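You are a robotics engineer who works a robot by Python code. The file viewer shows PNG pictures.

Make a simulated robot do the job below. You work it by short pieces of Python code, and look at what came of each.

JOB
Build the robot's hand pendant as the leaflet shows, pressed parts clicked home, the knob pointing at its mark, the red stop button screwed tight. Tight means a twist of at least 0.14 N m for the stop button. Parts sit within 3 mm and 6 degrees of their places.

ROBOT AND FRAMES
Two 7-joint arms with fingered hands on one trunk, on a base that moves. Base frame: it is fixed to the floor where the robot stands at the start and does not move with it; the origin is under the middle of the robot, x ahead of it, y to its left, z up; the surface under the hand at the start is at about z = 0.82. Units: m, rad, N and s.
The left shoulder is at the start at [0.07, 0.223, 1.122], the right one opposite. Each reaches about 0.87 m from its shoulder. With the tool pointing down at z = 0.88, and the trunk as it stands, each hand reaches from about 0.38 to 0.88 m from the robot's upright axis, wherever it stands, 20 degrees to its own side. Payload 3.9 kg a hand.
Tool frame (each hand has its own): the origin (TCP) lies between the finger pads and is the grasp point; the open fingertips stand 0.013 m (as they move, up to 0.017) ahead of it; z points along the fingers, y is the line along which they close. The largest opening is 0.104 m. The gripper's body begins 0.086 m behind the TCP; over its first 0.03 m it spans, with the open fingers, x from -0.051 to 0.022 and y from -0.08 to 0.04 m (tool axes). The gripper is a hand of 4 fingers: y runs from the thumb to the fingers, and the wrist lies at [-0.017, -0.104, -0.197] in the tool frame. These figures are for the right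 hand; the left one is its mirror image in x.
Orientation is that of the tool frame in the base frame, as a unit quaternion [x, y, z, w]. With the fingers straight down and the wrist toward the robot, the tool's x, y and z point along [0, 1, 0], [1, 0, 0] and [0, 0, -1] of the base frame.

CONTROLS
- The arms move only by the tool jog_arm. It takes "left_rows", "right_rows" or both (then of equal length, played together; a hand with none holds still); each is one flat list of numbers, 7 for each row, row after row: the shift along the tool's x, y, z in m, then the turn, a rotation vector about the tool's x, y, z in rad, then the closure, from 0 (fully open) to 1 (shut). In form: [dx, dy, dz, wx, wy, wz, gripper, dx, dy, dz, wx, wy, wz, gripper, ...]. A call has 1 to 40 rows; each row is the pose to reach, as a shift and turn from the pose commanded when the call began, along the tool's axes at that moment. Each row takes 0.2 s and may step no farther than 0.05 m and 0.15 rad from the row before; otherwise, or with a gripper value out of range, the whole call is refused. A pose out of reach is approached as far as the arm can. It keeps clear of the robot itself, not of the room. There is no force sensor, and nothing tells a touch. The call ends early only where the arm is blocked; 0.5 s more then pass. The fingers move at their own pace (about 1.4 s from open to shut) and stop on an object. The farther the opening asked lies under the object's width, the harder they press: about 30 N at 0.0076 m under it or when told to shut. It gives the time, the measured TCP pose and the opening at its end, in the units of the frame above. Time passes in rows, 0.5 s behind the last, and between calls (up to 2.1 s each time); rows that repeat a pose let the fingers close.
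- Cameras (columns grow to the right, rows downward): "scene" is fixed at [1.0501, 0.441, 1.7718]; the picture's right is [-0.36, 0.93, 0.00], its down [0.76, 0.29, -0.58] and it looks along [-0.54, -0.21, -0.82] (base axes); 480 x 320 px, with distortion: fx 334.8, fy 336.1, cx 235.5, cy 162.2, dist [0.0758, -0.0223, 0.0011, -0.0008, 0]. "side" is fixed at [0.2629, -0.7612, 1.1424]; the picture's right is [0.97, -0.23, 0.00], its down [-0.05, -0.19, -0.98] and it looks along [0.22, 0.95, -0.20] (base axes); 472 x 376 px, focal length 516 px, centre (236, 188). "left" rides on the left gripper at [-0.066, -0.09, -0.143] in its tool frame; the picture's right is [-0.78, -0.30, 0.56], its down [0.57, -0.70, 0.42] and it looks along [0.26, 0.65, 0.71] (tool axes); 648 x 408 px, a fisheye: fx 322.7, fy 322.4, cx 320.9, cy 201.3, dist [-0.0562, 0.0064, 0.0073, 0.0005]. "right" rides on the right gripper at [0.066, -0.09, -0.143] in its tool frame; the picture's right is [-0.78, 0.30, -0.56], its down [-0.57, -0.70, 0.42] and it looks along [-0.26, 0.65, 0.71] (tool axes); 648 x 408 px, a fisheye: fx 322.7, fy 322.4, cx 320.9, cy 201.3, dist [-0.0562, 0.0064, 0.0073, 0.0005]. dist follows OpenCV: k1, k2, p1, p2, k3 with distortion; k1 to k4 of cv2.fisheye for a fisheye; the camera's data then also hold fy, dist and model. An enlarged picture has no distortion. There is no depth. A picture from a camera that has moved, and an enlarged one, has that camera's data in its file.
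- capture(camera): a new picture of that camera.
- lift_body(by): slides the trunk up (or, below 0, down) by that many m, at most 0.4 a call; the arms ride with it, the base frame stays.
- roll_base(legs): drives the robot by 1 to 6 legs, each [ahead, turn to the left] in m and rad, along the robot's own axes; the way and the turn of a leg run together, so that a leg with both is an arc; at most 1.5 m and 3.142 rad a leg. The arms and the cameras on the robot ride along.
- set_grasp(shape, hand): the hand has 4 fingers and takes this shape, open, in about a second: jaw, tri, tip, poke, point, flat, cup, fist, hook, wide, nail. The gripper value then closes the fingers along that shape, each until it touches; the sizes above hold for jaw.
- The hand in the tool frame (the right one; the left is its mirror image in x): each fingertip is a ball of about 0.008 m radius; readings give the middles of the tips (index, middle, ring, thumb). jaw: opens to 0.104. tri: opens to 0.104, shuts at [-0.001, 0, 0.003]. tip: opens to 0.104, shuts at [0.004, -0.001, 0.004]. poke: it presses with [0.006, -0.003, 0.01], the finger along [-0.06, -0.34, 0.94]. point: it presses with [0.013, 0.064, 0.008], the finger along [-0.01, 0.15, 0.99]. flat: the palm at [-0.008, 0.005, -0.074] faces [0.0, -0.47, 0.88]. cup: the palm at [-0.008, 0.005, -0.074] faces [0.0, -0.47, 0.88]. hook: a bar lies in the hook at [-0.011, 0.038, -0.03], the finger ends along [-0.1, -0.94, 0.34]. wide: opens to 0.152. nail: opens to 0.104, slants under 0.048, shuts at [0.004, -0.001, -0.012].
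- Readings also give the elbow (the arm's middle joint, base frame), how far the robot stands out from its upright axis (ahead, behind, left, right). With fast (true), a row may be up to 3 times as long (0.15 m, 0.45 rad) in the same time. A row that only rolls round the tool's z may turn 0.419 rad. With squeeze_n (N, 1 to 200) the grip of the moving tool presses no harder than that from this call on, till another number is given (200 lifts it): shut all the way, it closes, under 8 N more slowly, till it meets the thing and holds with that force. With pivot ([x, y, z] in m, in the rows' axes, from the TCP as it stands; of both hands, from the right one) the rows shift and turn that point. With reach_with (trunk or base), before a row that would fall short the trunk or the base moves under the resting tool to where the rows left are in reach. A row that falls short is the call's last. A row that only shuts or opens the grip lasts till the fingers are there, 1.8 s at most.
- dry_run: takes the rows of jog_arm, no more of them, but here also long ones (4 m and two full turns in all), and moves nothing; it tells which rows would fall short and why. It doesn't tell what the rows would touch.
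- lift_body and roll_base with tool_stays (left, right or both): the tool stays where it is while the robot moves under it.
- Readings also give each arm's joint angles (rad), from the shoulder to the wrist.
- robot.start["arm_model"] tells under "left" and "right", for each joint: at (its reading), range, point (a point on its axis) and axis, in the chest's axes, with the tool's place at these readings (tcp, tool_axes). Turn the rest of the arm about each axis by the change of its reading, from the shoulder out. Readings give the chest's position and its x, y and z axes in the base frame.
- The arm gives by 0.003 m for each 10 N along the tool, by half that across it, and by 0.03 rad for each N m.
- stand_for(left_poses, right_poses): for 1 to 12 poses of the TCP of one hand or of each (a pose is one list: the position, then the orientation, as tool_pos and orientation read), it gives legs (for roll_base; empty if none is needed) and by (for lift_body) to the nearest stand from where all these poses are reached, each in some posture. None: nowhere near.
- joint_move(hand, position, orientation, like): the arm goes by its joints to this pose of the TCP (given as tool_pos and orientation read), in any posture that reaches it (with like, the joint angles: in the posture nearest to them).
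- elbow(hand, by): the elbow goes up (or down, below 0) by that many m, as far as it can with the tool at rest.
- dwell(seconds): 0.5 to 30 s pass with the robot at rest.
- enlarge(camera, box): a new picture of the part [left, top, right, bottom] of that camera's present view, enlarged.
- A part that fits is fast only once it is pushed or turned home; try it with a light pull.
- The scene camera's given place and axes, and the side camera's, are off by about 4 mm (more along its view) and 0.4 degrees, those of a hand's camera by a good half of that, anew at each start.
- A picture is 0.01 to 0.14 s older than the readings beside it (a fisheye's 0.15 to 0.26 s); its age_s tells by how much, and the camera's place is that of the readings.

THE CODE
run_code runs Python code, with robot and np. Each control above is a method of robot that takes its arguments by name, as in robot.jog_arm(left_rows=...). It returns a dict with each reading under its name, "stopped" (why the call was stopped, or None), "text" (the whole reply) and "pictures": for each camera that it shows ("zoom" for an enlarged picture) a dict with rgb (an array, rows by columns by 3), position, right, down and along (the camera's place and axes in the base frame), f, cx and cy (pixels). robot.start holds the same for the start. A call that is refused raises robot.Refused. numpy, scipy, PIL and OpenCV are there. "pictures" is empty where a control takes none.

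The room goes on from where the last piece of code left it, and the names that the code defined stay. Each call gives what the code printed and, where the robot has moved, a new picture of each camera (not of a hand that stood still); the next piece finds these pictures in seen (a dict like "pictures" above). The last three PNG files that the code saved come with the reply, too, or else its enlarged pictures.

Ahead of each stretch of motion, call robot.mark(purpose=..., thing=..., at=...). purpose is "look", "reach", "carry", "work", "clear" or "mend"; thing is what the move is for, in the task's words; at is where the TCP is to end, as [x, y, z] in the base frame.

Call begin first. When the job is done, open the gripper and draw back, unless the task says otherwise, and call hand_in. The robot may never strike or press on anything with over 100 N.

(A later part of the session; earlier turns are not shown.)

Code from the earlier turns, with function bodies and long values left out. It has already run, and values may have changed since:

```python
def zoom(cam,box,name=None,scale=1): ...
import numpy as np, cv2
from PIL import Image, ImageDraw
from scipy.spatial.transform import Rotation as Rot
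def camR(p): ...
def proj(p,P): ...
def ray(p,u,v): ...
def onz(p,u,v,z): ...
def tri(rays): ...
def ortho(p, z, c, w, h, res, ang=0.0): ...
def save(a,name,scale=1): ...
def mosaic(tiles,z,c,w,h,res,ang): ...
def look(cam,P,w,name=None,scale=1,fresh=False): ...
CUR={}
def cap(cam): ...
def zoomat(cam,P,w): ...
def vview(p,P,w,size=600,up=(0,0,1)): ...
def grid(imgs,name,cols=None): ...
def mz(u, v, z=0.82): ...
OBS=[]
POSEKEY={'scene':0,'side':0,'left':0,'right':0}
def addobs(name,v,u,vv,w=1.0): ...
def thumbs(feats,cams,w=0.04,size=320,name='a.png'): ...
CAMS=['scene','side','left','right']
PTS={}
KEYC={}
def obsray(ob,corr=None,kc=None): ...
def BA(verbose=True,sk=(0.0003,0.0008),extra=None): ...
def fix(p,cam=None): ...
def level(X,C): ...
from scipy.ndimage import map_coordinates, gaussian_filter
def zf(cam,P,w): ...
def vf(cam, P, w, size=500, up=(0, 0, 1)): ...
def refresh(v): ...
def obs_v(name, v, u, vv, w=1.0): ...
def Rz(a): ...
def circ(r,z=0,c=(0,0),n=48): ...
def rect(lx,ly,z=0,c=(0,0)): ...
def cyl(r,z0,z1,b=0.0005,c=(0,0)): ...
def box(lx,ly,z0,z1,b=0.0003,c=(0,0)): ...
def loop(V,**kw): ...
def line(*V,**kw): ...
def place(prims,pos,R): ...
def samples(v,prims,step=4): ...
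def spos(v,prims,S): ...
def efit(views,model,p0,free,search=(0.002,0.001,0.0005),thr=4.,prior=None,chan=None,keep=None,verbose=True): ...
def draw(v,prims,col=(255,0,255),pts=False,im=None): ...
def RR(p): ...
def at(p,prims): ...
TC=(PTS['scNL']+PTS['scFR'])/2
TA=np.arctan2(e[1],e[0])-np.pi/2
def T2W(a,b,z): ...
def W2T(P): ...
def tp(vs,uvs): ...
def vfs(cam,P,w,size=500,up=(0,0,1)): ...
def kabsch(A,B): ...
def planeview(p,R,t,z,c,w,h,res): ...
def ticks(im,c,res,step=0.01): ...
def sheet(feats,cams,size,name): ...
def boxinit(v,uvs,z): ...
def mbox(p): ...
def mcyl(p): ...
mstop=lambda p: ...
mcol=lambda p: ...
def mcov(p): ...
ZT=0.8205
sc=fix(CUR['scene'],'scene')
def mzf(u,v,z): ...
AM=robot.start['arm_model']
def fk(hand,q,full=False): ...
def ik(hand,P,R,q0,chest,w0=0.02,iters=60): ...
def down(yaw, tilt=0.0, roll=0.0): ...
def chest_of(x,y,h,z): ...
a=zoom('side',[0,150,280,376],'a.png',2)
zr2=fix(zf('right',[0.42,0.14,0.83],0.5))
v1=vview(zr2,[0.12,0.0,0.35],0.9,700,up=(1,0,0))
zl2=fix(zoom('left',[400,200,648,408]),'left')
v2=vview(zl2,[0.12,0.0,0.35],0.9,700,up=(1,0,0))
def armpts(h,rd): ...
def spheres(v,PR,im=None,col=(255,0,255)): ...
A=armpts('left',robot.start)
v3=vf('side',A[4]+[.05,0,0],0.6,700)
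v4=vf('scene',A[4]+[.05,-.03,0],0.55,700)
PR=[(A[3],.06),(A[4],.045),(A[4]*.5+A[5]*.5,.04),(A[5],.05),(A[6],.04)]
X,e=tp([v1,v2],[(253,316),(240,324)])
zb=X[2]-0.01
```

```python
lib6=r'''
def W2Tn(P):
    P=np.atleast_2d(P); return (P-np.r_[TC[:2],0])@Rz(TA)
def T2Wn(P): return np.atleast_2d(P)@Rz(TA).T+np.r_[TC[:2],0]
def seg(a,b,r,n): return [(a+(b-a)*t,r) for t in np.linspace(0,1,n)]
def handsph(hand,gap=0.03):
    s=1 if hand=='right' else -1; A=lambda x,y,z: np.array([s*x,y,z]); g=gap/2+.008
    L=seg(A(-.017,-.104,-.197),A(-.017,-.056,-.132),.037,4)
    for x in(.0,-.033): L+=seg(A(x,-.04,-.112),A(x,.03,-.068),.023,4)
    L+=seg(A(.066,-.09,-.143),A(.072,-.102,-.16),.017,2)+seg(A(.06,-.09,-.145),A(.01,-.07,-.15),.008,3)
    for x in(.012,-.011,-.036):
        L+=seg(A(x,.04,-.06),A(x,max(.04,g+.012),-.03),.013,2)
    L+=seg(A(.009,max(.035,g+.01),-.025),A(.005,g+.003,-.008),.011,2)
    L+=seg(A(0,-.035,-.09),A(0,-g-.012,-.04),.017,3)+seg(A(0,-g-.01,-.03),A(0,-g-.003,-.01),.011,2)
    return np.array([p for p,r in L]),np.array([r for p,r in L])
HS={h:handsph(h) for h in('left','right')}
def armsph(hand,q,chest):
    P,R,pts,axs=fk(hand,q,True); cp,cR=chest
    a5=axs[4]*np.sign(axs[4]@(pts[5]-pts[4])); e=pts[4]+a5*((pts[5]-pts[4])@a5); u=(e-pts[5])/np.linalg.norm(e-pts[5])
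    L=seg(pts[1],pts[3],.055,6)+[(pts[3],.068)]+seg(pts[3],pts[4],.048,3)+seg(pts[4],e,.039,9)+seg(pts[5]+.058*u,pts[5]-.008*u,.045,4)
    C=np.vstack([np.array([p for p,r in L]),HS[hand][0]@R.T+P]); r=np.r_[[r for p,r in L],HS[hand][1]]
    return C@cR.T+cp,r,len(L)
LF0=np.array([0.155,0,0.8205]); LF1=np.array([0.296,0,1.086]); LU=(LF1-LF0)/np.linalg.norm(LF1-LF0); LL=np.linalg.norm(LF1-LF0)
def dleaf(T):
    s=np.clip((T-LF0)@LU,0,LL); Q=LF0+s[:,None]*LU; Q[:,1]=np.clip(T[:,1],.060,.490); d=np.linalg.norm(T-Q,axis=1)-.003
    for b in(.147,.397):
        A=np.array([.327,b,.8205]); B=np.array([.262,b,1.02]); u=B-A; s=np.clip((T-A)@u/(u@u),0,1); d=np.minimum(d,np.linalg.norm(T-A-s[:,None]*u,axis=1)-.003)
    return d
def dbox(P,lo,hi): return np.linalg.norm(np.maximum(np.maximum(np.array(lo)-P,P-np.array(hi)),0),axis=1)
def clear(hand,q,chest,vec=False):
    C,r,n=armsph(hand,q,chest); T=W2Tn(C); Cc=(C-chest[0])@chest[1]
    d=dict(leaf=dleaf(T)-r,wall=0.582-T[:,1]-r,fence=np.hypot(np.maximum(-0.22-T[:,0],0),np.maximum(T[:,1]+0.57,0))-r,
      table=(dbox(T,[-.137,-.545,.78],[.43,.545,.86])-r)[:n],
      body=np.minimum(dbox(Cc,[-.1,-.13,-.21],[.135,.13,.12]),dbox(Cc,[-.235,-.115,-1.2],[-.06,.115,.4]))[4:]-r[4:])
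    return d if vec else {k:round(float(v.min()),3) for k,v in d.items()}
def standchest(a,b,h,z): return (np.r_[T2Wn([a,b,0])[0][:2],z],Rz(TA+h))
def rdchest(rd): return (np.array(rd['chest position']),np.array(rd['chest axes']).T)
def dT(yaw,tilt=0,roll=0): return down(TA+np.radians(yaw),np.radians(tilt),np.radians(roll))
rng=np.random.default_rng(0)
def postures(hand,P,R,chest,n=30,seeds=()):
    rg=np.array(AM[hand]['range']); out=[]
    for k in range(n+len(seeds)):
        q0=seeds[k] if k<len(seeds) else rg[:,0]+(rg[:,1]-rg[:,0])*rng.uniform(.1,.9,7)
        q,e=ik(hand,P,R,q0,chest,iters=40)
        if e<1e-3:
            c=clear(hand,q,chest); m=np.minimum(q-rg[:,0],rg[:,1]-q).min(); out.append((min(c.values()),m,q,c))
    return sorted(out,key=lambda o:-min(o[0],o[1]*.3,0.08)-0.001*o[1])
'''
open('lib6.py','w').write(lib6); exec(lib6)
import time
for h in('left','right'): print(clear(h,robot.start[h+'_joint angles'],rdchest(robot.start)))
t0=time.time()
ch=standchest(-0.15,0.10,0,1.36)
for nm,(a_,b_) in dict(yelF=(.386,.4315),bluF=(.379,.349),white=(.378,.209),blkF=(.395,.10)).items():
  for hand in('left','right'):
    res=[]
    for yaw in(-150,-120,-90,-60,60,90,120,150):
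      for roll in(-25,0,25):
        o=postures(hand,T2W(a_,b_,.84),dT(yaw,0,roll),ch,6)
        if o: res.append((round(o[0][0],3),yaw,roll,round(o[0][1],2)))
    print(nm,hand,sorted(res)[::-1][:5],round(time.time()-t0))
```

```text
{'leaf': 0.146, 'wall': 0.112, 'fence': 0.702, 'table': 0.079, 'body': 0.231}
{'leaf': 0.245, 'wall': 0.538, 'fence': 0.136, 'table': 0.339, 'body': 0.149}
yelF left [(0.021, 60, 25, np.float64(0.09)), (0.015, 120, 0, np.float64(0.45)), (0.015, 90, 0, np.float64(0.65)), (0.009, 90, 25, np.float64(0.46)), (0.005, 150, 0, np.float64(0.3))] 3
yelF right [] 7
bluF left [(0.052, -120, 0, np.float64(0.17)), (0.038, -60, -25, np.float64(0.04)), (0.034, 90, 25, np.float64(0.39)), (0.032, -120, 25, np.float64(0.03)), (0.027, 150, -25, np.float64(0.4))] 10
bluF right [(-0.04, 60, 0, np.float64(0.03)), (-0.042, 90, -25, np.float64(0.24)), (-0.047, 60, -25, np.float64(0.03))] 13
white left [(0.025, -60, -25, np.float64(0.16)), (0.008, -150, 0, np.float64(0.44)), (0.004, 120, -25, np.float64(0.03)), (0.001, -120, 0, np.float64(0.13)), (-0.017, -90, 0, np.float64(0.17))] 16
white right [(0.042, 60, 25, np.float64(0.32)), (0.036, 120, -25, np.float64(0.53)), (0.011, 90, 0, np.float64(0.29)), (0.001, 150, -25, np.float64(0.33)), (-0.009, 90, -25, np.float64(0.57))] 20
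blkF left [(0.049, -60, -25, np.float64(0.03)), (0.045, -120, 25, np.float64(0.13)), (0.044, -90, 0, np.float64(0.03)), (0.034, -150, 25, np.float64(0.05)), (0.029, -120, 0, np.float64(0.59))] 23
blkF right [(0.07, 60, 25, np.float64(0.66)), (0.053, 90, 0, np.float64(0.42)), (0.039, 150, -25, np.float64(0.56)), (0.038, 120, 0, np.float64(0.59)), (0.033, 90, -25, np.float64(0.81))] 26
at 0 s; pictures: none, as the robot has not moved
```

```python
from scipy.optimize import minimize
def best(hand,P,stand,yaw=None,rollmax=25,tiltmax=0,z=None,n=14,yaws=None,zr=(1.15,1.48)):
    rg=np.array(AM[hand]['range']); res=[]
    for k in range(n):
        y0=yaw if yaw is not None else (rng.choice(yaws) if yaws else rng.uniform(-180,180)); z0=z or rng.uniform(*zr)
        o=postures(hand,P,dT(y0),standchest(*stand,z0),3)
        if not o: continue
        x0=np.r_[o[0][2],z0,np.radians(y0),0,0,min(o[0][0],0.05)]
        def eq(x):
            ch=standchest(*stand,x[7]); p,r=fk(hand,x[:7]); R=down(TA+x[8],x[10],x[9])
            return np.r_[ch[1]@p+ch[0]-P,0.3*Rot.from_matrix(R.T@ch[1]@r).as_rotvec()]
        def ine(x):
            d=clear(hand,x[:7],standchest(*stand,x[7]),True); return np.r_[d['leaf'],d['wall'],d['fence'][:24],d['table'],d['body'][:24]]-x[11]
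        bd=[(lo+.15,hi-.15) for lo,hi in rg]+[(z,z) if z else zr,(np.radians(yaw),)*2 if yaw is not None else (-4,4),(-np.radians(rollmax),np.radians(rollmax)),(-np.radians(tiltmax),np.radians(tiltmax)),(-.2,.1)]
        s=minimize(lambda x:-x[11]+0.01*x[9]**2,x0,method='SLSQP',bounds=bd,constraints=[dict(type='eq',fun=eq),dict(type='ineq',fun=ine)],options=dict(maxiter=30,ftol=1e-4))
        if abs(eq(s.x)).max()<1e-3: res.append(s.x)
    res.sort(key=lambda x:-x[11]); return res
def show(x): return 'clr %.3f z %.2f yaw %.0f roll %.0f tilt %.0f q %s'%(x[11],x[7],(np.degrees(x[8])+180)%360-180,np.degrees(x[9]),np.degrees(x[10]),np.round(x[:7],2).tolist())
t0=time.time()
for stand in[(-.15,.10,0),(-.19,.10,-.31),(-.25,.10,-.31)]:
    for rm in(0,25):
        r=best('left',T2W(.386,.4315,.836),stand,rollmax=rm,n=8,yaws=[60,90,120,150,180,-150,-120])
        print(stand,rm,round(time.time()-t0)); [print('   ',show(x)) for x in r[:2]]
```

```text
(-0.15, 0.1, 0) 0 2
    clr 0.038 z 1.40 yaw 101 roll -0 tilt -0 q [1.17, 0.55, -2.14, 0.76, -1.6, 1.12, -0.71]
    clr 0.038 z 1.40 yaw 101 roll -0 tilt -0 q [1.12, 0.56, -2.03, 0.73, -1.7, 1.16, -0.72]
(-0.15, 0.1, 0) 25 4
    clr 0.061 z 1.28 yaw 107 roll 18 tilt -0 q [1.44, 0.6, -2.42, 0.8, -1.07, 1.37, -1.07]
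    clr 0.060 z 1.32 yaw 105 roll 16 tilt -0 q [1.35, 0.53, -2.42, 0.7, -1.08, 1.32, -1.07]
(-0.19, 0.1, -0.31) 0 6
    clr 0.038 z 1.47 yaw 101 roll -0 tilt -0 q [0.82, 0.63, -2.03, 0.37, -1.47, 0.99, -0.87]
    clr 0.038 z 1.26 yaw 101 roll -0 tilt -0 q [1.47, 1.24, -2.27, 1.37, -1.6, 1.19, -0.62]
(-0.19, 0.1, -0.31) 25 9
    clr 0.063 z 1.31 yaw 110 roll 25 tilt -0 q [1.17, 0.85, -2.38, 0.59, -0.94, 1.44, -1.26]
    clr 0.063 z 1.31 yaw 110 roll 25 tilt -0 q [1.17, 0.84, -2.38, 0.58, -0.93, 1.44, -1.26]
(-0.25, 0.1, -0.31) 0 10
    clr 0.037 z 1.32 yaw 105 roll -0 tilt -0 q [1.3, 0.89, -2.41, 0.84, -1.2, 1.09, -0.83]
    clr 0.036 z 1.35 yaw 111 roll -0 tilt -0 q [1.19, 0.79, -2.42, 0.64, -1.07, 1.13, -0.85]
(-0.25, 0.1, -0.31) 25 12
    clr 0.042 z 1.29 yaw 95 roll 13 tilt -0 q [1.31, 0.88, -2.42, 0.75, -1.14, 1.21, -1.2]
    clr 0.033 z 1.23 yaw 131 roll 6 tilt -0 q [1.37, 0.96, -2.42, 0.7, -0.91, 1.47, -0.81]
at 0 s; pictures: none, as the robot has not moved
```

```python
TG=[('right','buz',(-.063,-.199,.833),[0,30,60,90]),('right','buzP',(0,-.055,.838),[0,30,60,90]),
('left','batt',(.088,.361,.83),[8,98,-82]),('left','battP',(0,.055,.835),[0,-90,90]),
('left','pcb',(-.025,.283,.836),[0]),('left','pcbP',(.024,.012,.85),[0]),
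('right','purple',(-.047,-.265,.83),[33,123,-57]),('right','purpleP',(-.022,.035,.85),[0,90,-90]),
('left','white',(.378,.209,.83),[63,153,-117]),('right','white',(.378,.209,.83),[63,153]),('left','whiteP',(-.022,.08,.85),[0,-90,90]),('right','whiteP',(-.022,.08,.85),[0,90]),
('right','disp',(.154,-.041,.83),[-23,67]),('right','dispP',(.024,.055,.85),[0,90]),('right','cover',(.138,-.263,.84),[-2]),('right','coverP',(-.007,-.015,.865),[90]),
('left','yelN',(.07,.192,.84),[-45,0,45]),('left','blkN',(.063,.443,.84),[-45,0,45]),('left','grnL',(-.097,.441,.84),[-45,0,45,90]),('left','rowP',(-.044,.1,.865),[-45,0]),('left','rowP',(-.044,.01,.865),[-45,0]),
('right','rowP',(-.044,.04,.865),[0,45]),('left','blockP',(-.056,-.048,.865),[-45,-135]),('right','blockP',(-.056,-.08,.865),[45,135]),
('left','yelF',(.386,.431,.84),[100,120]),('left','bluF',(.379,.349,.84),[100,120,-120]),('right','blkF',(.395,.1,.84),[75,90]),('right','redF',(.357,.018,.84),[45,75]),('right','collar',(.299,-.168,.83),[0,45]),('right','stopP',(.046,-.09,.885),[-60,0,60,120])]
def evalstand(stand,z):
    ch=standchest(*stand,z); print('STAND',stand,z)
    for hand,n,P,yaws in TG:
        s=''
        for y in yaws:
            o=postures(hand,T2W(*P),dT(y),ch,10)
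            s+=' %d:%s'%(y,('%.3f/%.2f'%(o[0][0],o[0][1]) if o else '--'))
        print(' ',hand[0],n,s)
evalstand((-.27,.04,-.31),1.30)
```

```text
STAND (-0.27, 0.04, -0.31) 1.3
  r buz  0:0.044/0.19 30:0.065/0.14 60:0.090/0.48 90:0.090/0.60
  r buzP  0:0.035/0.03 30:0.063/0.31 60:0.085/0.23 90:0.087/0.67
  l batt  8:0.025/0.23 98:0.023/0.31 -82:0.025/0.48
  l battP  0:0.013/0.07 -90:0.060/0.19 90:0.093/0.49
  l pcb  0:0.016/0.03
  l pcbP  0:0.020/0.37
  r purple  33:0.091/0.50 123:0.080/0.45 -57:0.054/0.35
  r purpleP  0:-0.003/0.50 90:0.086/0.63 -90:0.027/0.03
  l white  63:-0.007/0.69 153:-- -117:0.018/0.03
  r white  63:-- 153:--
  l whiteP  0:-0.006/0.23 -90:0.073/0.23 90:0.061/0.19
  r whiteP  0:-0.006/0.52 90:0.073/0.47
  r disp  -23:0.082/0.38 67:0.045/0.73
  r dispP  0:0.018/0.06 90:0.096/0.64
  r cover  -2:0.108/0.53
  r coverP  90:0.098/0.59
  l yelN  -45:0.035/0.18 0:-0.068/0.03 45:0.048/0.32
  l blkN  -45:0.004/0.09 0:0.053/0.28 45:0.014/0.11
  l grnL  -45:0.005/0.04 0:0.014/0.03 45:0.008/0.04 90:0.043/0.06
  l rowP  -45:0.014/0.08 0:-0.021/0.14
  l rowP  -45:-0.017/0.18 0:-0.020/0.05
  r rowP  0:-0.021/0.42 45:0.010/0.27
  l blockP  -45:-0.015/0.27 -135:0.085/0.29
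  r blockP  45:0.036/0.16 135:0.114/0.50
  l yelF  100:0.026/0.18 120:0.017/0.42
  l bluF  100:0.007/0.03 120:0.019/0.40 -120:--
  r blkF  75:-- 90:--
  r redF  45:0.039/0.20 75:--
  r collar  0:0.087/0.95 45:0.120/0.87
  r stopP  -60:0.066/0.55 0:0.044/0.19 60:0.069/0.34 120:0.096/0.69
at 0 s; pictures: none, as the robot has not moved
```

```python
t0=time.time()
for stand in[(-.16,.16,0.0),(-.16,.05,0.0),(-.19,.05,.3),(-.20,0.0,-.31)]:
    print('STAND',stand)
    for hand,n,P,yaw,rm in [('right','white',(.378,.209,.829),153,20),('left','white',(.378,.209,.829),153,20),('right','blkF',(.395,.1,.838),None,0),('left','bluF',(.379,.349,.838),None,0),('left','yelF',(.386,.4315,.838),None,0)]:
        r=best(hand,T2W(*P),stand,yaw=yaw,rollmax=rm,n=8,yaws=[60,90,120,150,180,-150,-120])
        print('  ',hand,n,show(r[0]) if r else None)
print(time.time()-t0)
```

```text
STAND (-0.16, 0.16, 0.0)
   right white clr 0.013 z 1.15 yaw 153 roll -20 tilt -0 q [1.0, 0.42, -0.87, 1.35, 1.72, -1.51, -1.84]
   left white clr 0.018 z 1.18 yaw 153 roll 0 tilt -0 q [1.65, 0.17, -2.42, 0.68, -0.51, 1.64, -0.01]
   right blkF clr 0.057 z 1.44 yaw 83 roll -0 tilt -0 q [1.05, 0.29, -2.36, 0.62, 0.43, 0.61, 0.96]
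   left bluF clr 0.036 z 1.27 yaw -166 roll -0 tilt -0 q [1.4, 0.49, -2.42, 0.68, -0.33, 1.47, 0.26]
   left yelF clr 0.039 z 1.40 yaw 101 roll -0 tilt -0 q [1.2, 0.42, -2.16, 0.69, -1.54, 1.18, -0.68]
STAND (-0.16, 0.05, 0.0)
   right white None
   left white clr 0.039 z 1.24 yaw 153 roll 9 tilt -0 q [1.52, 0.4, -2.42, 0.74, -0.56, 1.55, -0.27]
   right blkF clr 0.057 z 1.29 yaw 83 roll -0 tilt -0 q [0.59, 0.1, -0.34, 0.98, -2.24, 1.2, 1.93]
   left bluF clr 0.032 z 1.30 yaw -173 roll -0 tilt -0 q [1.37, 0.09, 2.42, 0.76, 1.02, 1.57, -0.42]
   left yelF clr 0.039 z 1.37 yaw 101 roll -0 tilt -0 q [1.26, 0.67, -2.24, 0.85, -1.52, 1.07, -0.78]
STAND (-0.19, 0.05, 0.3)
   right white clr 0.052 z 1.15 yaw 153 roll -8 tilt -0 q [1.54, 0.5, -2.08, 0.84, -0.25, 1.25, 0.87]
   left white None
   right blkF clr 0.057 z 1.16 yaw 83 roll -0 tilt -0 q [0.71, 0.92, -0.78, 1.42, -1.55, 1.0, 2.34]
   left bluF None
   left yelF clr 0.003 z 1.28 yaw 79 roll -0 tilt -0 q [1.55, 0.35, -2.42, 0.8, -1.41, 0.94, -1.17]
STAND (-0.2, 0.0, -0.31)
   right white None
   left white clr 0.046 z 1.29 yaw 153 roll 20 tilt -0 q [1.24, 0.8, -2.42, 0.65, -0.46, 1.54, -0.6]
   right blkF clr 0.055 z 1.15 yaw 83 roll -0 tilt -0 q [1.6, -0.25, -2.42, 0.29, 0.21, 0.97, 1.71]
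   left bluF clr 0.027 z 1.41 yaw 144 roll -0 tilt -0 q [1.01, 0.61, -2.32, 0.54, 2.3, -1.25, 2.79]
   left yelF clr 0.039 z 1.40 yaw 101 roll -0 tilt -0 q [0.94, 0.98, -2.09, 0.7, -1.47, 0.93, -0.92]
24.771909475326538
at 0 s; pictures: none, as the robot has not moved
```

```python
lib7=r'''
from scipy.spatial.transform import Slerp
RD=dict(robot.start)
def Q2R(q): return Rot.from_quat(q).as_matrix()
def pose(h): return np.array(RD[h+'_tool_pos']),Q2R(RD[h+'_orientation'])
CMD={h:pose(h) for h in('left','right')}
GRIP={'left':0.,'right':0.}
def rowsfor(h,poses,grips):
    P0,R0=CMD[h]; out=[]
    for (P,R),g in zip(poses,grips): out+=list(R0.T@(np.array(P)-P0))+list(Rot.from_matrix(R0.T@R).as_rotvec())+[float(np.clip(g,0,1))]
    return [round(float(x),6) for x in out]
def path(h,wps,step=0.04,rstep=0.13,rnd=0.03,ease=True):
    # wps: list of (P,R,grip[,step]) ; rounded corners, eased start and end
    Ps=[CMD[h][0]]; Rs=[CMD[h][1]]; Gs=[GRIP[h]]; St=[]
    for w in wps:
        Ps.append(np.array(w[0],float) if w[0] is not None else Ps[-1]); Rs.append(w[1] if w[1] is not None else Rs[-1]); Gs.append(w[2] if len(w)>2 and w[2] is not None else Gs[-1]); St.append(w[3] if len(w)>3 else step)
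    D=[max(np.linalg.norm(Ps[i+1]-Ps[i])/St[i],np.linalg.norm(Rot.from_matrix(Rs[i].T@Rs[i+1]).as_rotvec())/rstep,1e-3) for i in range(len(St))]
    T=np.r_[0,np.cumsum(D)]; k=1.5 if ease and T[-1]>2 else 0.
    N=int(np.ceil(T[-1]+k-1e-6)); tt=np.linspace(-k/2,T[-1]+k/2,N+1)[1:]
    sl=Slerp(T,Rot.from_matrix(np.array(Rs))); Pa=np.array(Ps); out=[]; gs=[]
    for t in tt:
        u=np.clip(t+np.linspace(-k/2,k/2,9),0,T[-1])
        out.append((np.array([np.interp(u,T,Pa[:,i]).mean() for i in range(3)]),sl(u).mean().as_matrix())); gs.append(np.interp(u,T,Gs).mean())
    out[-1]=(Ps[-1],Rs[-1]); gs[-1]=Gs[-1]
    return out,gs
LOG=[]
def took(r,moved):
    RD.update(r); CUR.clear(); LOG.append({k:v for k,v in r.items() if k not in('pictures','text')})
    for h in moved: POSEKEY[h]+=1
    if r.get('stopped'): print('STOPPED:',r['stopped'])
def status(hs=('left','right')):
    for h in hs:
        P,R=pose(h); e=Rot.from_matrix(R@CMD[h][1].T).as_rotvec()
        print(h,'T',W2T(P),'err mm',np.round((P-CMD[h][0])@Rz(TA)*1e3,1),'mrad',np.round(e@Rz(TA)*1e3,0),'gap',RD[h+'_finger_gap'],'q',RD[h+'_joint angles'],clear(h,RD[h+'_joint angles'],rdchest(RD)),'chest z',RD['chest position'][2])
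def go(left=None,right=None,dry=False,quiet=False,step=0.04,rstep=0.13,ease=True,**kw):
    pl={h:path(h,w,step,rstep,ease=ease) for h,w in(('left',left),('right',right)) if w}
    return play(pl,dry,quiet,**kw)
def play(pl,dry=False,quiet=False,**kw):
    N=max(len(p[0]) for p in pl.values())
    pl={h:(p+[p[-1]]*(N-len(p)),list(g)+[g[-1]]*(N-len(g))) for h,(p,g) in pl.items()}
    if dry:
        r=robot.dry_run(**{h+'_rows':rowsfor(h,p[:40],g[:40]) for h,(p,g) in pl.items()}); print(N,'rows:',r['text']); return r
    for i in range(0,N,40):
        r=robot.jog_arm(**{h+'_rows':rowsfor(h,p[i:i+40],g[i:i+40]) for h,(p,g) in pl.items()},**kw)
        took(r,pl)
        for h,(p,g) in pl.items(): CMD[h]=p[i:i+40][-1]; GRIP[h]=g[i:i+40][-1]
        if r.get('stopped'):
            print(r['text'][:600]); break
    if not quiet: status(pl)
    return r
def lift(by,**kw):
    z0=RD['chest position'][2]; r=robot.lift_body(by=by,**kw); took(r,('left','right'))
    ts=kw.get('tool_stays')
    for h in CMD:
        if ts not in(h,'both'): CMD[h]=(CMD[h][0]+[0,0,by],CMD[h][1])
    return r
def sync(h): CMD[h]=pose(h)
def mark(p,thing,P): robot.mark(purpose=p,thing=thing,at=[round(float(x),4) for x in P])
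'''
open('lib7.py','w').write(lib7); exec(lib7)
r=go(left=[(T2W(.088,.361,.88),dT(98),.4)],right=[(T2W(-.063,-.199,.88),dT(30),.5)],dry=True)
print({k:v for k,v in r.items() if k!='text'})
print(robot.stand_for(left_poses=[list(T2W(.386,.4315,.84))+list(Rot.from_matrix(dT(101)).as_quat())])['text'])
print(robot.stand_for(left_poses=[list(T2W(.70,.1,.84))+list(Rot.from_matrix(dT(0)).as_quat())])['text'])
```

```text
18 rows: every row is in reach
left fingertips at the last pose, as now bent (base frame): [[0.402, 0.585, 0.877], [0.381, 0.576, 0.876], [0.359, 0.566, 0.88], [0.443, 0.473, 0.879]]
right fingertips at the last pose, as now bent (base frame): [[0.476, -0.001, 0.878], [0.494, -0.016, 0.877], [0.511, -0.032, 0.88], [0.405, -0.097, 0.879]]
{'stopped': None, 'every row is in reach': '', 'left fingertips at the last pose, as now bent (base frame)': [[0.402, 0.585, 0.877], [0.381, 0.576, 0.876], [0.359, 0.566, 0.88], [0.443, 0.473, 0.879]], 'right fingertips at the last pose, as now bent (base frame)': [[0.476, -0.001, 0.878], [0.494, -0.016, 0.877], [0.511, -0.032, 0.88], [0.405, -0.097, 0.879]], 'pictures': {}}
legs: [[0.0, 0.321], [0.2372, 0.0], [0.0, -0.321]]
by: 0.0
legs: [[0.0, 0.185], [1.2209, 0.0], [0.0, -0.185]]
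by: 0.0
at 0 s; pictures: scene, side
```

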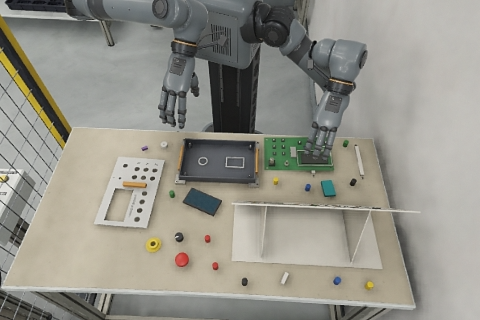

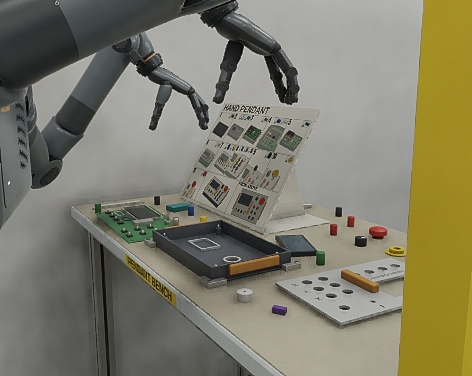

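```python
def standT(r):
    x,y,h=RD['robot x, y, heading']
    for d,t in r['legs']:
        x+=d*np.cos(h+t/2); y+=d*np.sin(h+t/2); h+=t
    return W2T([x,y,0])[:2],np.degrees(h-TA),r['by']
for a_ in(.45,.5,.55,.6,.63,.66):
    r=robot.stand_for(left_poses=[list(T2W(a_,.2,.84))+list(Rot.from_matrix(dT(0)).as_quat())]); print(a_,standT(r) if r.get('legs') is not None else r['text'])
P,R=pose('right'); ims=[]
for tip in(1,3):
    X=P+R@RD['right_fingertips'][tip]
    for c in('side','scene'):
        v=vf(c,X+[0,0,.015],0.08,400); ims.append(spheres(v,[(P+R@t,.008) for t in RD['right_fingertips']]))
grid(ims,'a.png',4)
```

```text
0.45 (array([-0.2819,  0.0843]), np.float64(-17.903505564216893), 0.0)
0.5 (array([-0.2336, -0.0102]), np.float64(-17.903505564216893), 0.0)
0.55 (array([-0.1623, -0.0334]), np.float64(-17.903505564216893), 0.0)
0.6 (array([-0.1392,  0.0384]), np.float64(-17.903505564216893), 0.0)
0.63 (array([-0.1392,  0.0384]), np.float64(-17.903505564216893), 0.0)
0.66 (array([-0.1392,  0.0384]), np.float64(-17.903505564216893), 0.0)
at 0 s; pictures: scene, side, a.png
```

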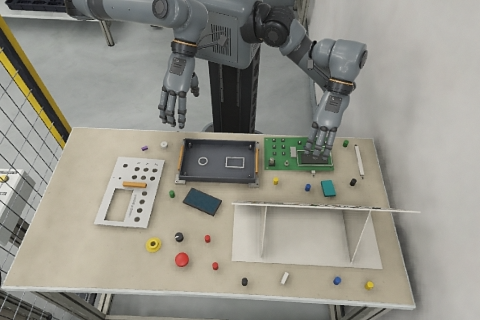

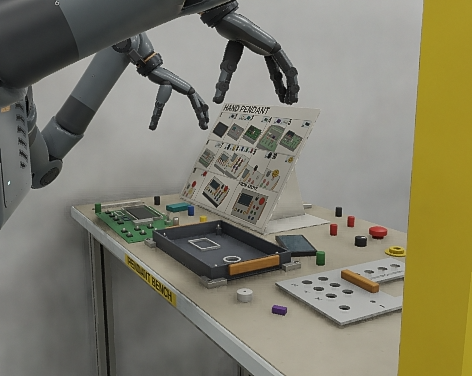

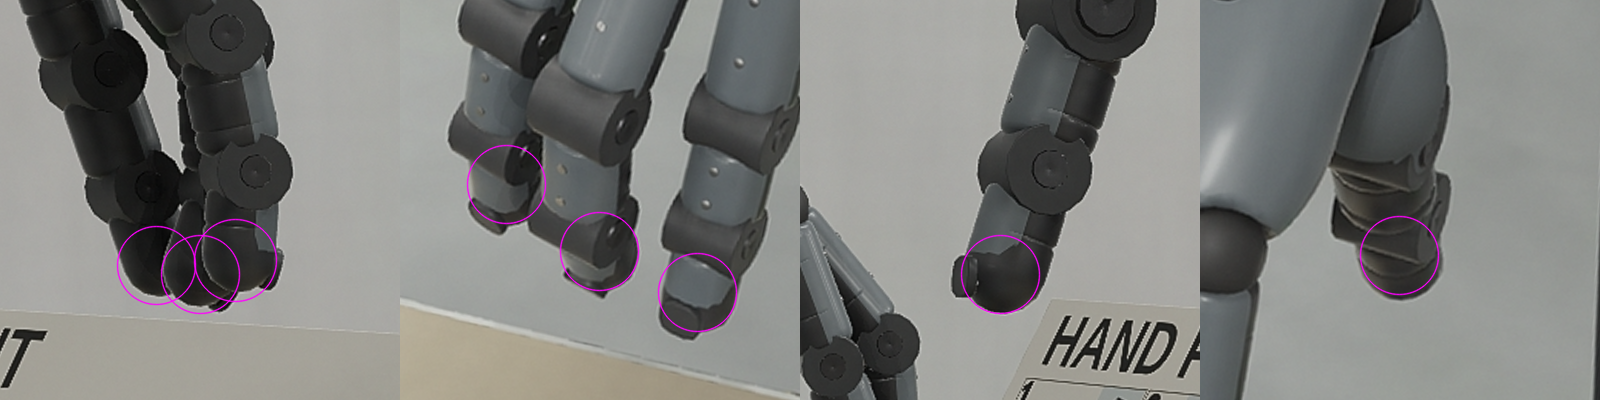

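```python
evalstand((-.386,-.025,0),1.30)
for stand in[(-.14,-.025,0.0)]:
    for hand,n,P,yaw,rm in [('left','white',(.378,.209,.829),153,0),('left','white',(.378,.209,.829),153,20),('left','white',(.378,.209,.829),-117,0),('right','blkF',(.395,.1,.838),None,0),('left','bluF',(.379,.349,.838),None,0),('left','bluF',(.379,.349,.838),None,15),('left','yelF',(.386,.4315,.838),None,0)]:
        r=best(hand,T2W(*P),stand,yaw=yaw,rollmax=rm,n=12,yaws=[60,90,120,150,180,-150,-120])
        print('  ',hand,n); [print('      ',show(x)) for x in r[:3]]
```

```text
STAND (-0.386, -0.025, 0) 1.3
  r buz  0:0.069/0.26 30:0.091/0.24 60:0.097/0.53 90:0.043/0.29
  r buzP  0:0.093/0.41 30:0.086/0.43 60:0.075/0.40 90:0.082/0.75
  l batt  8:0.025/0.64 98:0.042/0.56 -82:0.025/1.01
  l battP  0:0.092/0.38 -90:0.094/0.81 90:0.125/0.09
  l pcb  0:0.061/0.22
  l pcbP  0:0.029/0.44
  r purple  33:0.121/0.25 123:0.012/0.54 -57:0.029/0.18
  r purpleP  0:0.083/0.38 90:0.105/0.65 -90:0.098/0.24
  l white  63:-- 153:-- -117:--
  r white  63:-- 153:--
  l whiteP  0:0.083/0.03 -90:0.114/0.35 90:0.140/0.05
  r whiteP  0:0.070/0.51 90:0.121/0.48
  r disp  -23:0.082/0.57 67:0.045/0.88
  r dispP  0:0.092/0.60 90:0.096/0.71
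  r cover  -2:0.077/0.58
  r coverP  90:0.109/0.47
  l yelN  -45:0.035/0.58 0:0.047/0.49 45:0.050/0.44
  l blkN  -45:0.007/0.11 0:0.034/0.61 45:0.038/0.63
  l grnL  -45:0.008/0.11 0:0.071/0.28 45:0.052/0.36 90:0.088/0.45
  l rowP  -45:0.058/0.22 0:0.040/0.20
  l rowP  -45:0.051/0.24 0:0.041/0.26
  r rowP  0:0.058/0.47 45:0.035/0.44
  l blockP  -45:0.068/0.31 -135:0.122/0.93
  r blockP  45:0.061/0.26 135:0.081/0.80
  l yelF  100:-- 120:--
  l bluF  100:-- 120:-- -120:--
  r blkF  75:-- 90:--
  r redF  45:-- 75:--
  r collar  0:0.087/0.97 45:0.120/0.89
  r stopP  -60:0.152/0.53 0:-0.055/0.03 60:0.123/0.41 120:0.094/0.78
   left white
       clr 0.031 z 1.36 yaw 153 roll -0 tilt -0 q [1.18, 0.32, -2.36, 0.42, -0.8, 1.45, -0.27]
       clr 0.031 z 1.38 yaw 153 roll -0 tilt -0 q [1.24, -0.14, 2.29, 0.7, 0.93, 1.37, -0.66]
       clr 0.031 z 1.36 yaw 153 roll -0 tilt -0 q [1.2, 0.32, -2.42, 0.45, -0.75, 1.44, -0.27]
   left white
       clr 0.045 z 1.26 yaw 153 roll 19 tilt -0 q [1.42, 0.57, -2.42, 0.76, -0.55, 1.54, -0.51]
       clr 0.045 z 1.26 yaw 153 roll 19 tilt -0 q [1.42, 0.57, -2.42, 0.76, -0.55, 1.54, -0.51]
       clr 0.044 z 1.30 yaw 153 roll 17 tilt -0 q [1.3, 0.48, -2.42, 0.58, -0.55, 1.54, -0.53]
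   left white
       clr 0.030 z 1.41 yaw -117 roll -0 tilt -0 q [0.93, 0.52, -1.48, 0.59, 2.27, -1.19, -2.15]
       clr 0.030 z 1.36 yaw -117 roll -0 tilt -0 q [1.02, 0.74, -1.59, 0.96, 2.33, -1.1, -2.01]
       clr 0.015 z 1.41 yaw -117 roll -0 tilt -0 q [0.86, 0.19, 0.14, 0.18, 0.69, -1.44, -2.3]
   right blkF
       clr 0.057 z 1.30 yaw 83 roll -0 tilt -0 q [1.55, 0.18, -2.38, 1.15, 0.62, 0.29, 1.15]
       clr 0.057 z 1.40 yaw 83 roll -0 tilt -0 q [0.8, -0.24, 0.28, 0.23, -2.67, 0.83, 1.53]
   left bluF
       clr 0.051 z 1.27 yaw -145 roll -0 tilt -0 q [1.36, 0.79, -2.18, 0.81, 2.71, -1.45, -2.65]
       clr 0.037 z 1.26 yaw -165 roll -0 tilt -0 q [1.45, 0.19, 2.42, 0.96, 1.01, 1.58, -0.52]
       clr 0.027 z 1.30 yaw 144 roll -0 tilt -0 q [1.39, 0.71, -2.42, 0.85, -0.96, 1.32, -0.46]
   left bluF
       clr 0.053 z 1.24 yaw -149 roll -10 tilt -0 q [1.46, 0.69, -2.34, 0.82, 2.71, -1.52, -2.58]
       clr 0.053 z 1.25 yaw -148 roll -8 tilt -0 q [1.43, 0.71, -2.3, 0.8, 2.71, -1.5, -2.6]
       clr 0.053 z 1.25 yaw -148 roll -7 tilt -0 q [1.42, 0.71, -2.29, 0.8, 2.71, -1.5, -2.6]
   left yelF
       clr 0.039 z 1.39 yaw 101 roll -0 tilt -0 q [1.14, 0.77, -2.17, 0.78, -1.59, 0.99, -0.88]
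       clr 0.038 z 1.43 yaw 104 roll -0 tilt -0 q [1.06, 0.58, -2.42, 0.49, -1.23, 0.92, -0.98]
       clr 0.038 z 1.42 yaw 105 roll -0 tilt -0 q [1.04, 0.65, -2.19, 0.55, -1.47, 0.98, -0.94]
at 0 s; pictures: none, as the robot has not moved
```

```python
lib8=r'''
def blob(cam,P,rad=0.002,w=0.02,tol=0.003,dark=True):
    P=np.array(P,float); p=CUR[cam] if cam in CUR else cap(cam); q=proj(p,P)[0]; H,W=p['rgb'].shape[:2]
    if not(2<q[0]<W-2 and 2<q[1]<H-2) or (P-p['position'])@p['along']<0.03: return None
    z=zf(cam,P,w*1.3); zc=fix(z); res=0.00008; im=ortho(zc,P[2],P,w,w,res); g=gaussian_filter(im.astype(float).mean(2),1.5); n=g.shape[0]
    r=rad/res; yy,xx=np.mgrid[-int(2*r):int(2*r)+1,-int(2*r):int(2*r)+1]; rr=np.hypot(xx,yy)
    k1=(rr<0.8*r)*1.; k2=((rr>1.25*r)&(rr<1.7*r))*1.
    a=cv2.filter2D(g,-1,k1/k1.sum()); b=cv2.filter2D(g,-1,k2/k2.sum()); s=(b-a)/(b+a+10)*(1 if dark else -1)
    Y,X=np.mgrid[:n,:n]; s[np.hypot(X-n/2,Y-n/2)>tol/res]=-1
    i,j=np.unravel_index(s.argmax(),s.shape)
    if s[i,j]<0.12: return None
    d=np.hypot(X-j,Y-i); th=a[i,j]+0.4*(b[i,j]-a[i,j]); m=((g<th) if dark else (g>th))&(d<1.6*r)
    nl,lab=cv2.connectedComponents(m.astype(np.uint8)); m=lab==lab[i,j]
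    if lab[i,j]==0 or not(0.55<m.sum()/(np.pi*r*r)<1.4) or d[m].max()>1.5*r: return None
    ev=np.linalg.eigvalsh(np.cov(X[m],Y[m]))
    if ev[1]/ev[0]>1.45: return None
    Xc=np.array([P[0]+(n/2-Y[m].mean()-.5)*res,P[1]-(X[m].mean()+.5-n/2)*res,P[2]])
    return Xc,z,m.sum()/(np.pi*r*r)
def obs_p(name,z,X,w=1.):
    o,d=ray(z,*proj(fix(z),X)[0])
    OBS[:]=[b for b in OBS if not(b['n']==name and b['cam']==z['cam'] and b['key']==z['key'])]
    OBS.append(dict(n=name,cam=z['cam'],key=z['key'],o=o,dc=z['Rc'].T@d,Rc=z['Rc'],w=w))
LM={n:0.0019 for n in('scFL','scFR','scNL','scNR')}
def reobs(cam,tol=0.003,verbose=True):
    out={}
    for n,rad in LM.items():
        try: b=blob(cam,PTS[n],rad,tol=tol)
        except robot.Refused: b=None
        if b: obs_p(n,b[1],b[0]); out[n]=np.round((b[0]-PTS[n])[:2]@Rz(TA)[:2,:2]*1e3,1).tolist()
    if verbose: print(cam,POSEKEY[cam],out)
    return out
'''
open('lib8.py','w').write(lib8); exec(lib8)
for n,uv in dict(r1F=(373,600),r2F=(172,593),r2N=(166,765)).items(): PTS[n]=mzf(*uv,ZT+.0018); LM[n]=0.0019
LM['buz']=0.002
for c in CAMS: reobs(c)
BA(extra=level)
mark('reach','buzzer',T2W(-.063,-.199,.834))
r=robot.roll_base(legs=[[0.085,float(TA)]]); took(r,('left','right')); print(r['robot x, y, heading'],W2T(r['robot x, y, heading'])[:2])
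for h in CMD: sync(h)
status()
for c in('left','right'): reobs(c,.004)
```

```text
scene 0 {'scFL': [0.1, -0.0], 'scFR': [-0.0, 0.1], 'scNL': [-0.1, 0.2], 'scNR': [-0.1, 0.2], 'r1F': [-0.8, -0.4], 'r2F': [-1.0, 0.2], 'r2N': [-0.6, 0.1], 'buz': [0.1, 0.1]}
side 0 {'scFR': [-0.0, 0.1], 'scNL': [0.0, 0.2], 'r2F': [0.4, 2.5], 'r2N': [0.8, 2.6], 'buz': [-0.1, -0.2]}
left 0 {'scFL': [-0.1, -0.0], 'scNL': [0.1, 0.1], 'r1F': [-0.2, -0.5]}
right 0 {'scFL': [-0.1, -0.1], 'scFR': [-0.1, -0.0], 'scNL': [0.1, 0.1], 'buz': [-0.1, -0.1]}
scene [ 2.84  2.58  7.91 -0.06  2.56  3.68] sd [2.17 2.42 4.51 1.28 1.46 1.71]
side [ 0.7  -0.55  0.94 -1.74  1.04 -0.02] sd [2.48 2.23 5.13 0.8  2.   0.85]
left [ 0.91  0.89  0.26 -1.51  2.39 -0.47] sd [1.6  1.65 2.07 1.57 1.77 1.71]
right [ 1.76 -0.74 -2.01  2.36  4.32  1.59] sd [1.6  1.52 1.99 1.7  1.87 1.88]
rms mm 0.173 worst [('blkFL', 'side', 0, np.float64(0.68)), ('rimFL', 'side', 0, np.float64(0.54)), ('batNL', 'left', 0, np.float64(0.53)), ('rimFL', 'right', 0, np.float64(0.47))]
[0.0828, 0.0107, 0.304] [-0.3882 -0.0273]
left T [0.0265 0.417  1.0408] err mm [0. 0. 0.] mrad [0. 0. 0.] gap 0.1038 q [-0.016, 0.916, 0.721, 2.337, 1.164, -1.874, 0.274] {'leaf': 0.18, 'wall': 0.075, 'fence': 0.719, 'table': 0.121, 'body': 0.231} chest z 1.122
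right T [0.1089 0.0693 1.1145] err mm [0. 0. 0.] mrad [0. 0. 0.] gap 0.1035 q [1.871, 0.646, -1.129, 1.569, -1.822, 1.651, -1.845] {'leaf': 0.142, 'wall': 0.423, 'fence': 0.219, 'table': 0.274, 'body': 0.149} chest z 1.122
left 1 {'scFL': [-0.5, 1.9], 'r1F': [-0.5, 1.6], 'r2F': [-0.5, 0.8]}
right 1 {'scFL': [0.0, 0.9], 'scFR': [0.0, 2.4], 'r1F': [0.5, -0.4]}
at 2 s; pictures: scene, right, left, side, 243_zoom.png, 244_zoom.png, 245_zoom.png
```

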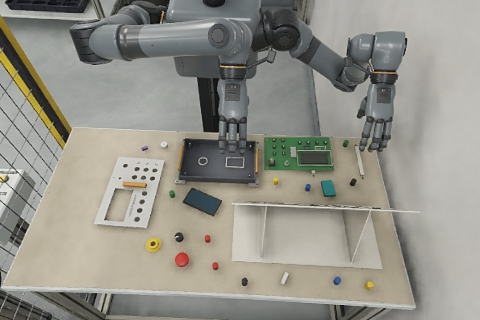

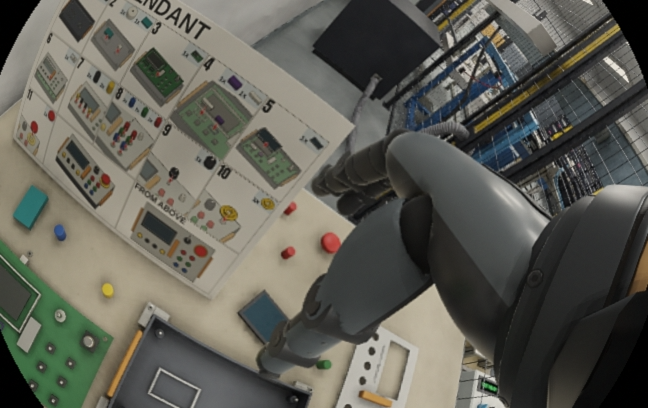

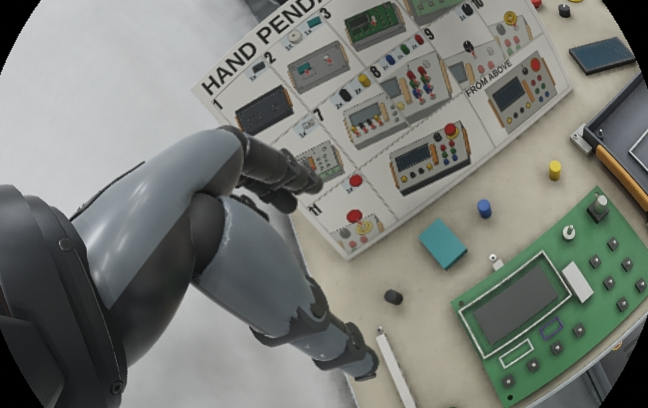

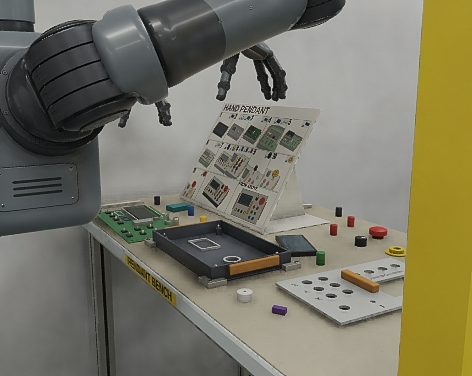

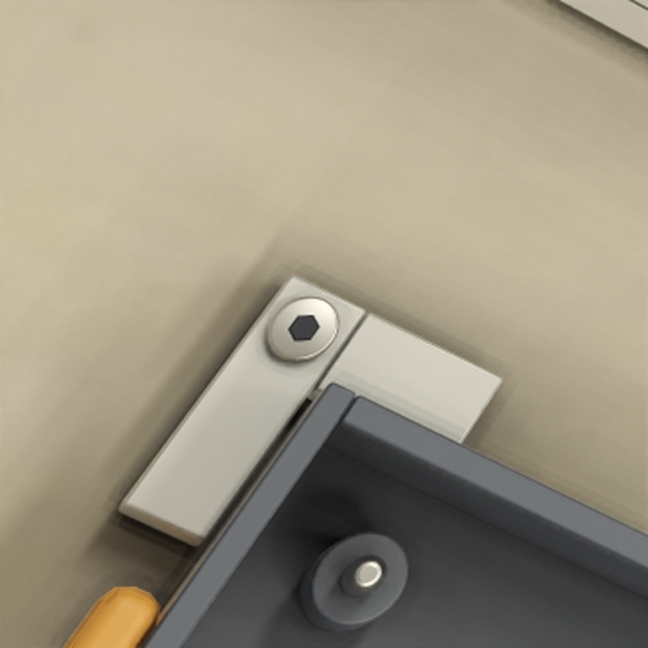

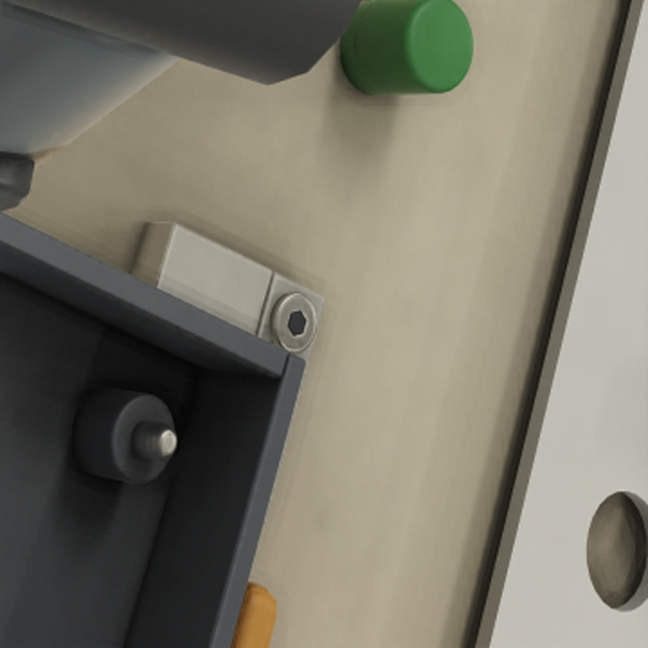

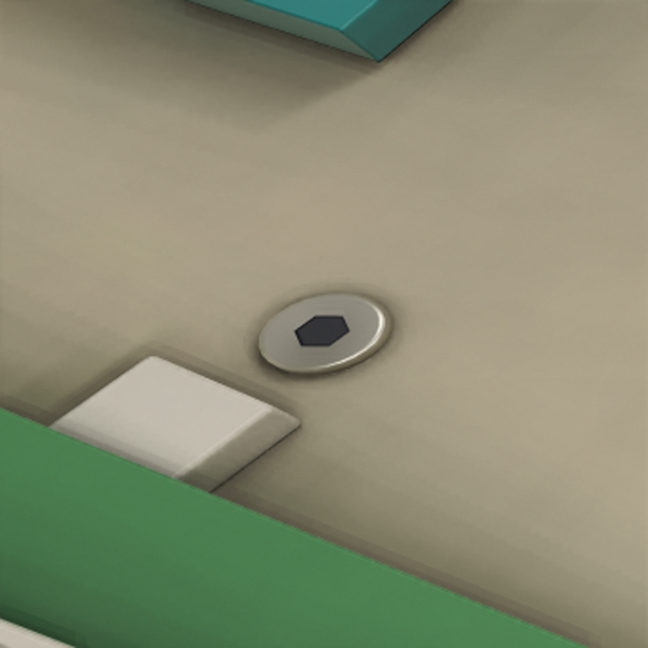

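```python
def blank(): Image.new('RGB',(8,8)).save('a.png')
for n in('FL','FR','NL','NR'): LM['pcbh'+n]=0.0032
for c in('left','right'): reobs(c,.004)
BA(extra=level,sk=(.0005,.001)); print({k:np.round(v*1e3,1) for k,v in KEYC.items()})
# leaflet face-on
Rl=Rz(TA)@np.array([LU,[0,1,0],np.cross(LU,[0,1,0])]).T; tl=T2Wn(LF0)[0]
def leafview(cam,c,w,h,res):
    P=tl+Rl@[c[0],c[1],0]; return planeview(fix(zf(cam,P,max(w,h)*1.15)),Rl,tl,0.002,c,w,h,res)
save(np.hstack([leafview('left',(.19,.385),.21,.2,.0003),leafview('right',(.19,.18),.23,.2,.0003)[:,:]]),'a.png')
```

```text
left 1 {'scFL': [-0.5, 1.9], 'r1F': [-0.5, 1.6], 'r2F': [-0.5, 0.8], 'pcbhNL': [0.4, 1.8]}
right 1 {'scFL': [0.0, 0.9], 'scFR': [0.0, 2.4], 'r1F': [0.5, -0.4]}
scene [3.59 3.04 5.59 0.38 2.25 3.98] sd [2.12 2.37 3.83 1.26 1.38 1.61]
side [-0.34  0.15 -2.82 -2.18  1.13  0.02] sd [2.36 2.18 4.04 0.78 1.87 0.84]
left [ 1.08  1.95 -0.87 -1.48  2.02 -0.6 ] sd [1.43 1.33 1.86 1.59 1.71 1.59]
right [ 2.08 -0.42 -3.59  1.82  4.15  1.04] sd [1.47 1.35 1.8  1.66 1.7  1.71]
rms mm 0.176 worst [('blkFL', 'side', 0, np.float64(0.69)), ('batNL', 'left', 0, np.float64(0.56)), ('rimFL', 'side', 0, np.float64(0.53)), ('rimFL', 'scene', 0, np.float64(0.42))]
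{('left', 0): array([-0.1,  0.3, -0.5, -0. ,  0.3, -0.2]), ('left', 1): array([ 0.1, -0.3,  0.4, -0. , -0.2,  0.2]), ('right', 0): array([ 0.1, -0.1, -0.8,  0. , -0.3, -0.3]), ('right', 1): array([-0.1, -0. ,  1. , -0.1, -0. ,  0.2])}
at 2 s; pictures: a.png
```

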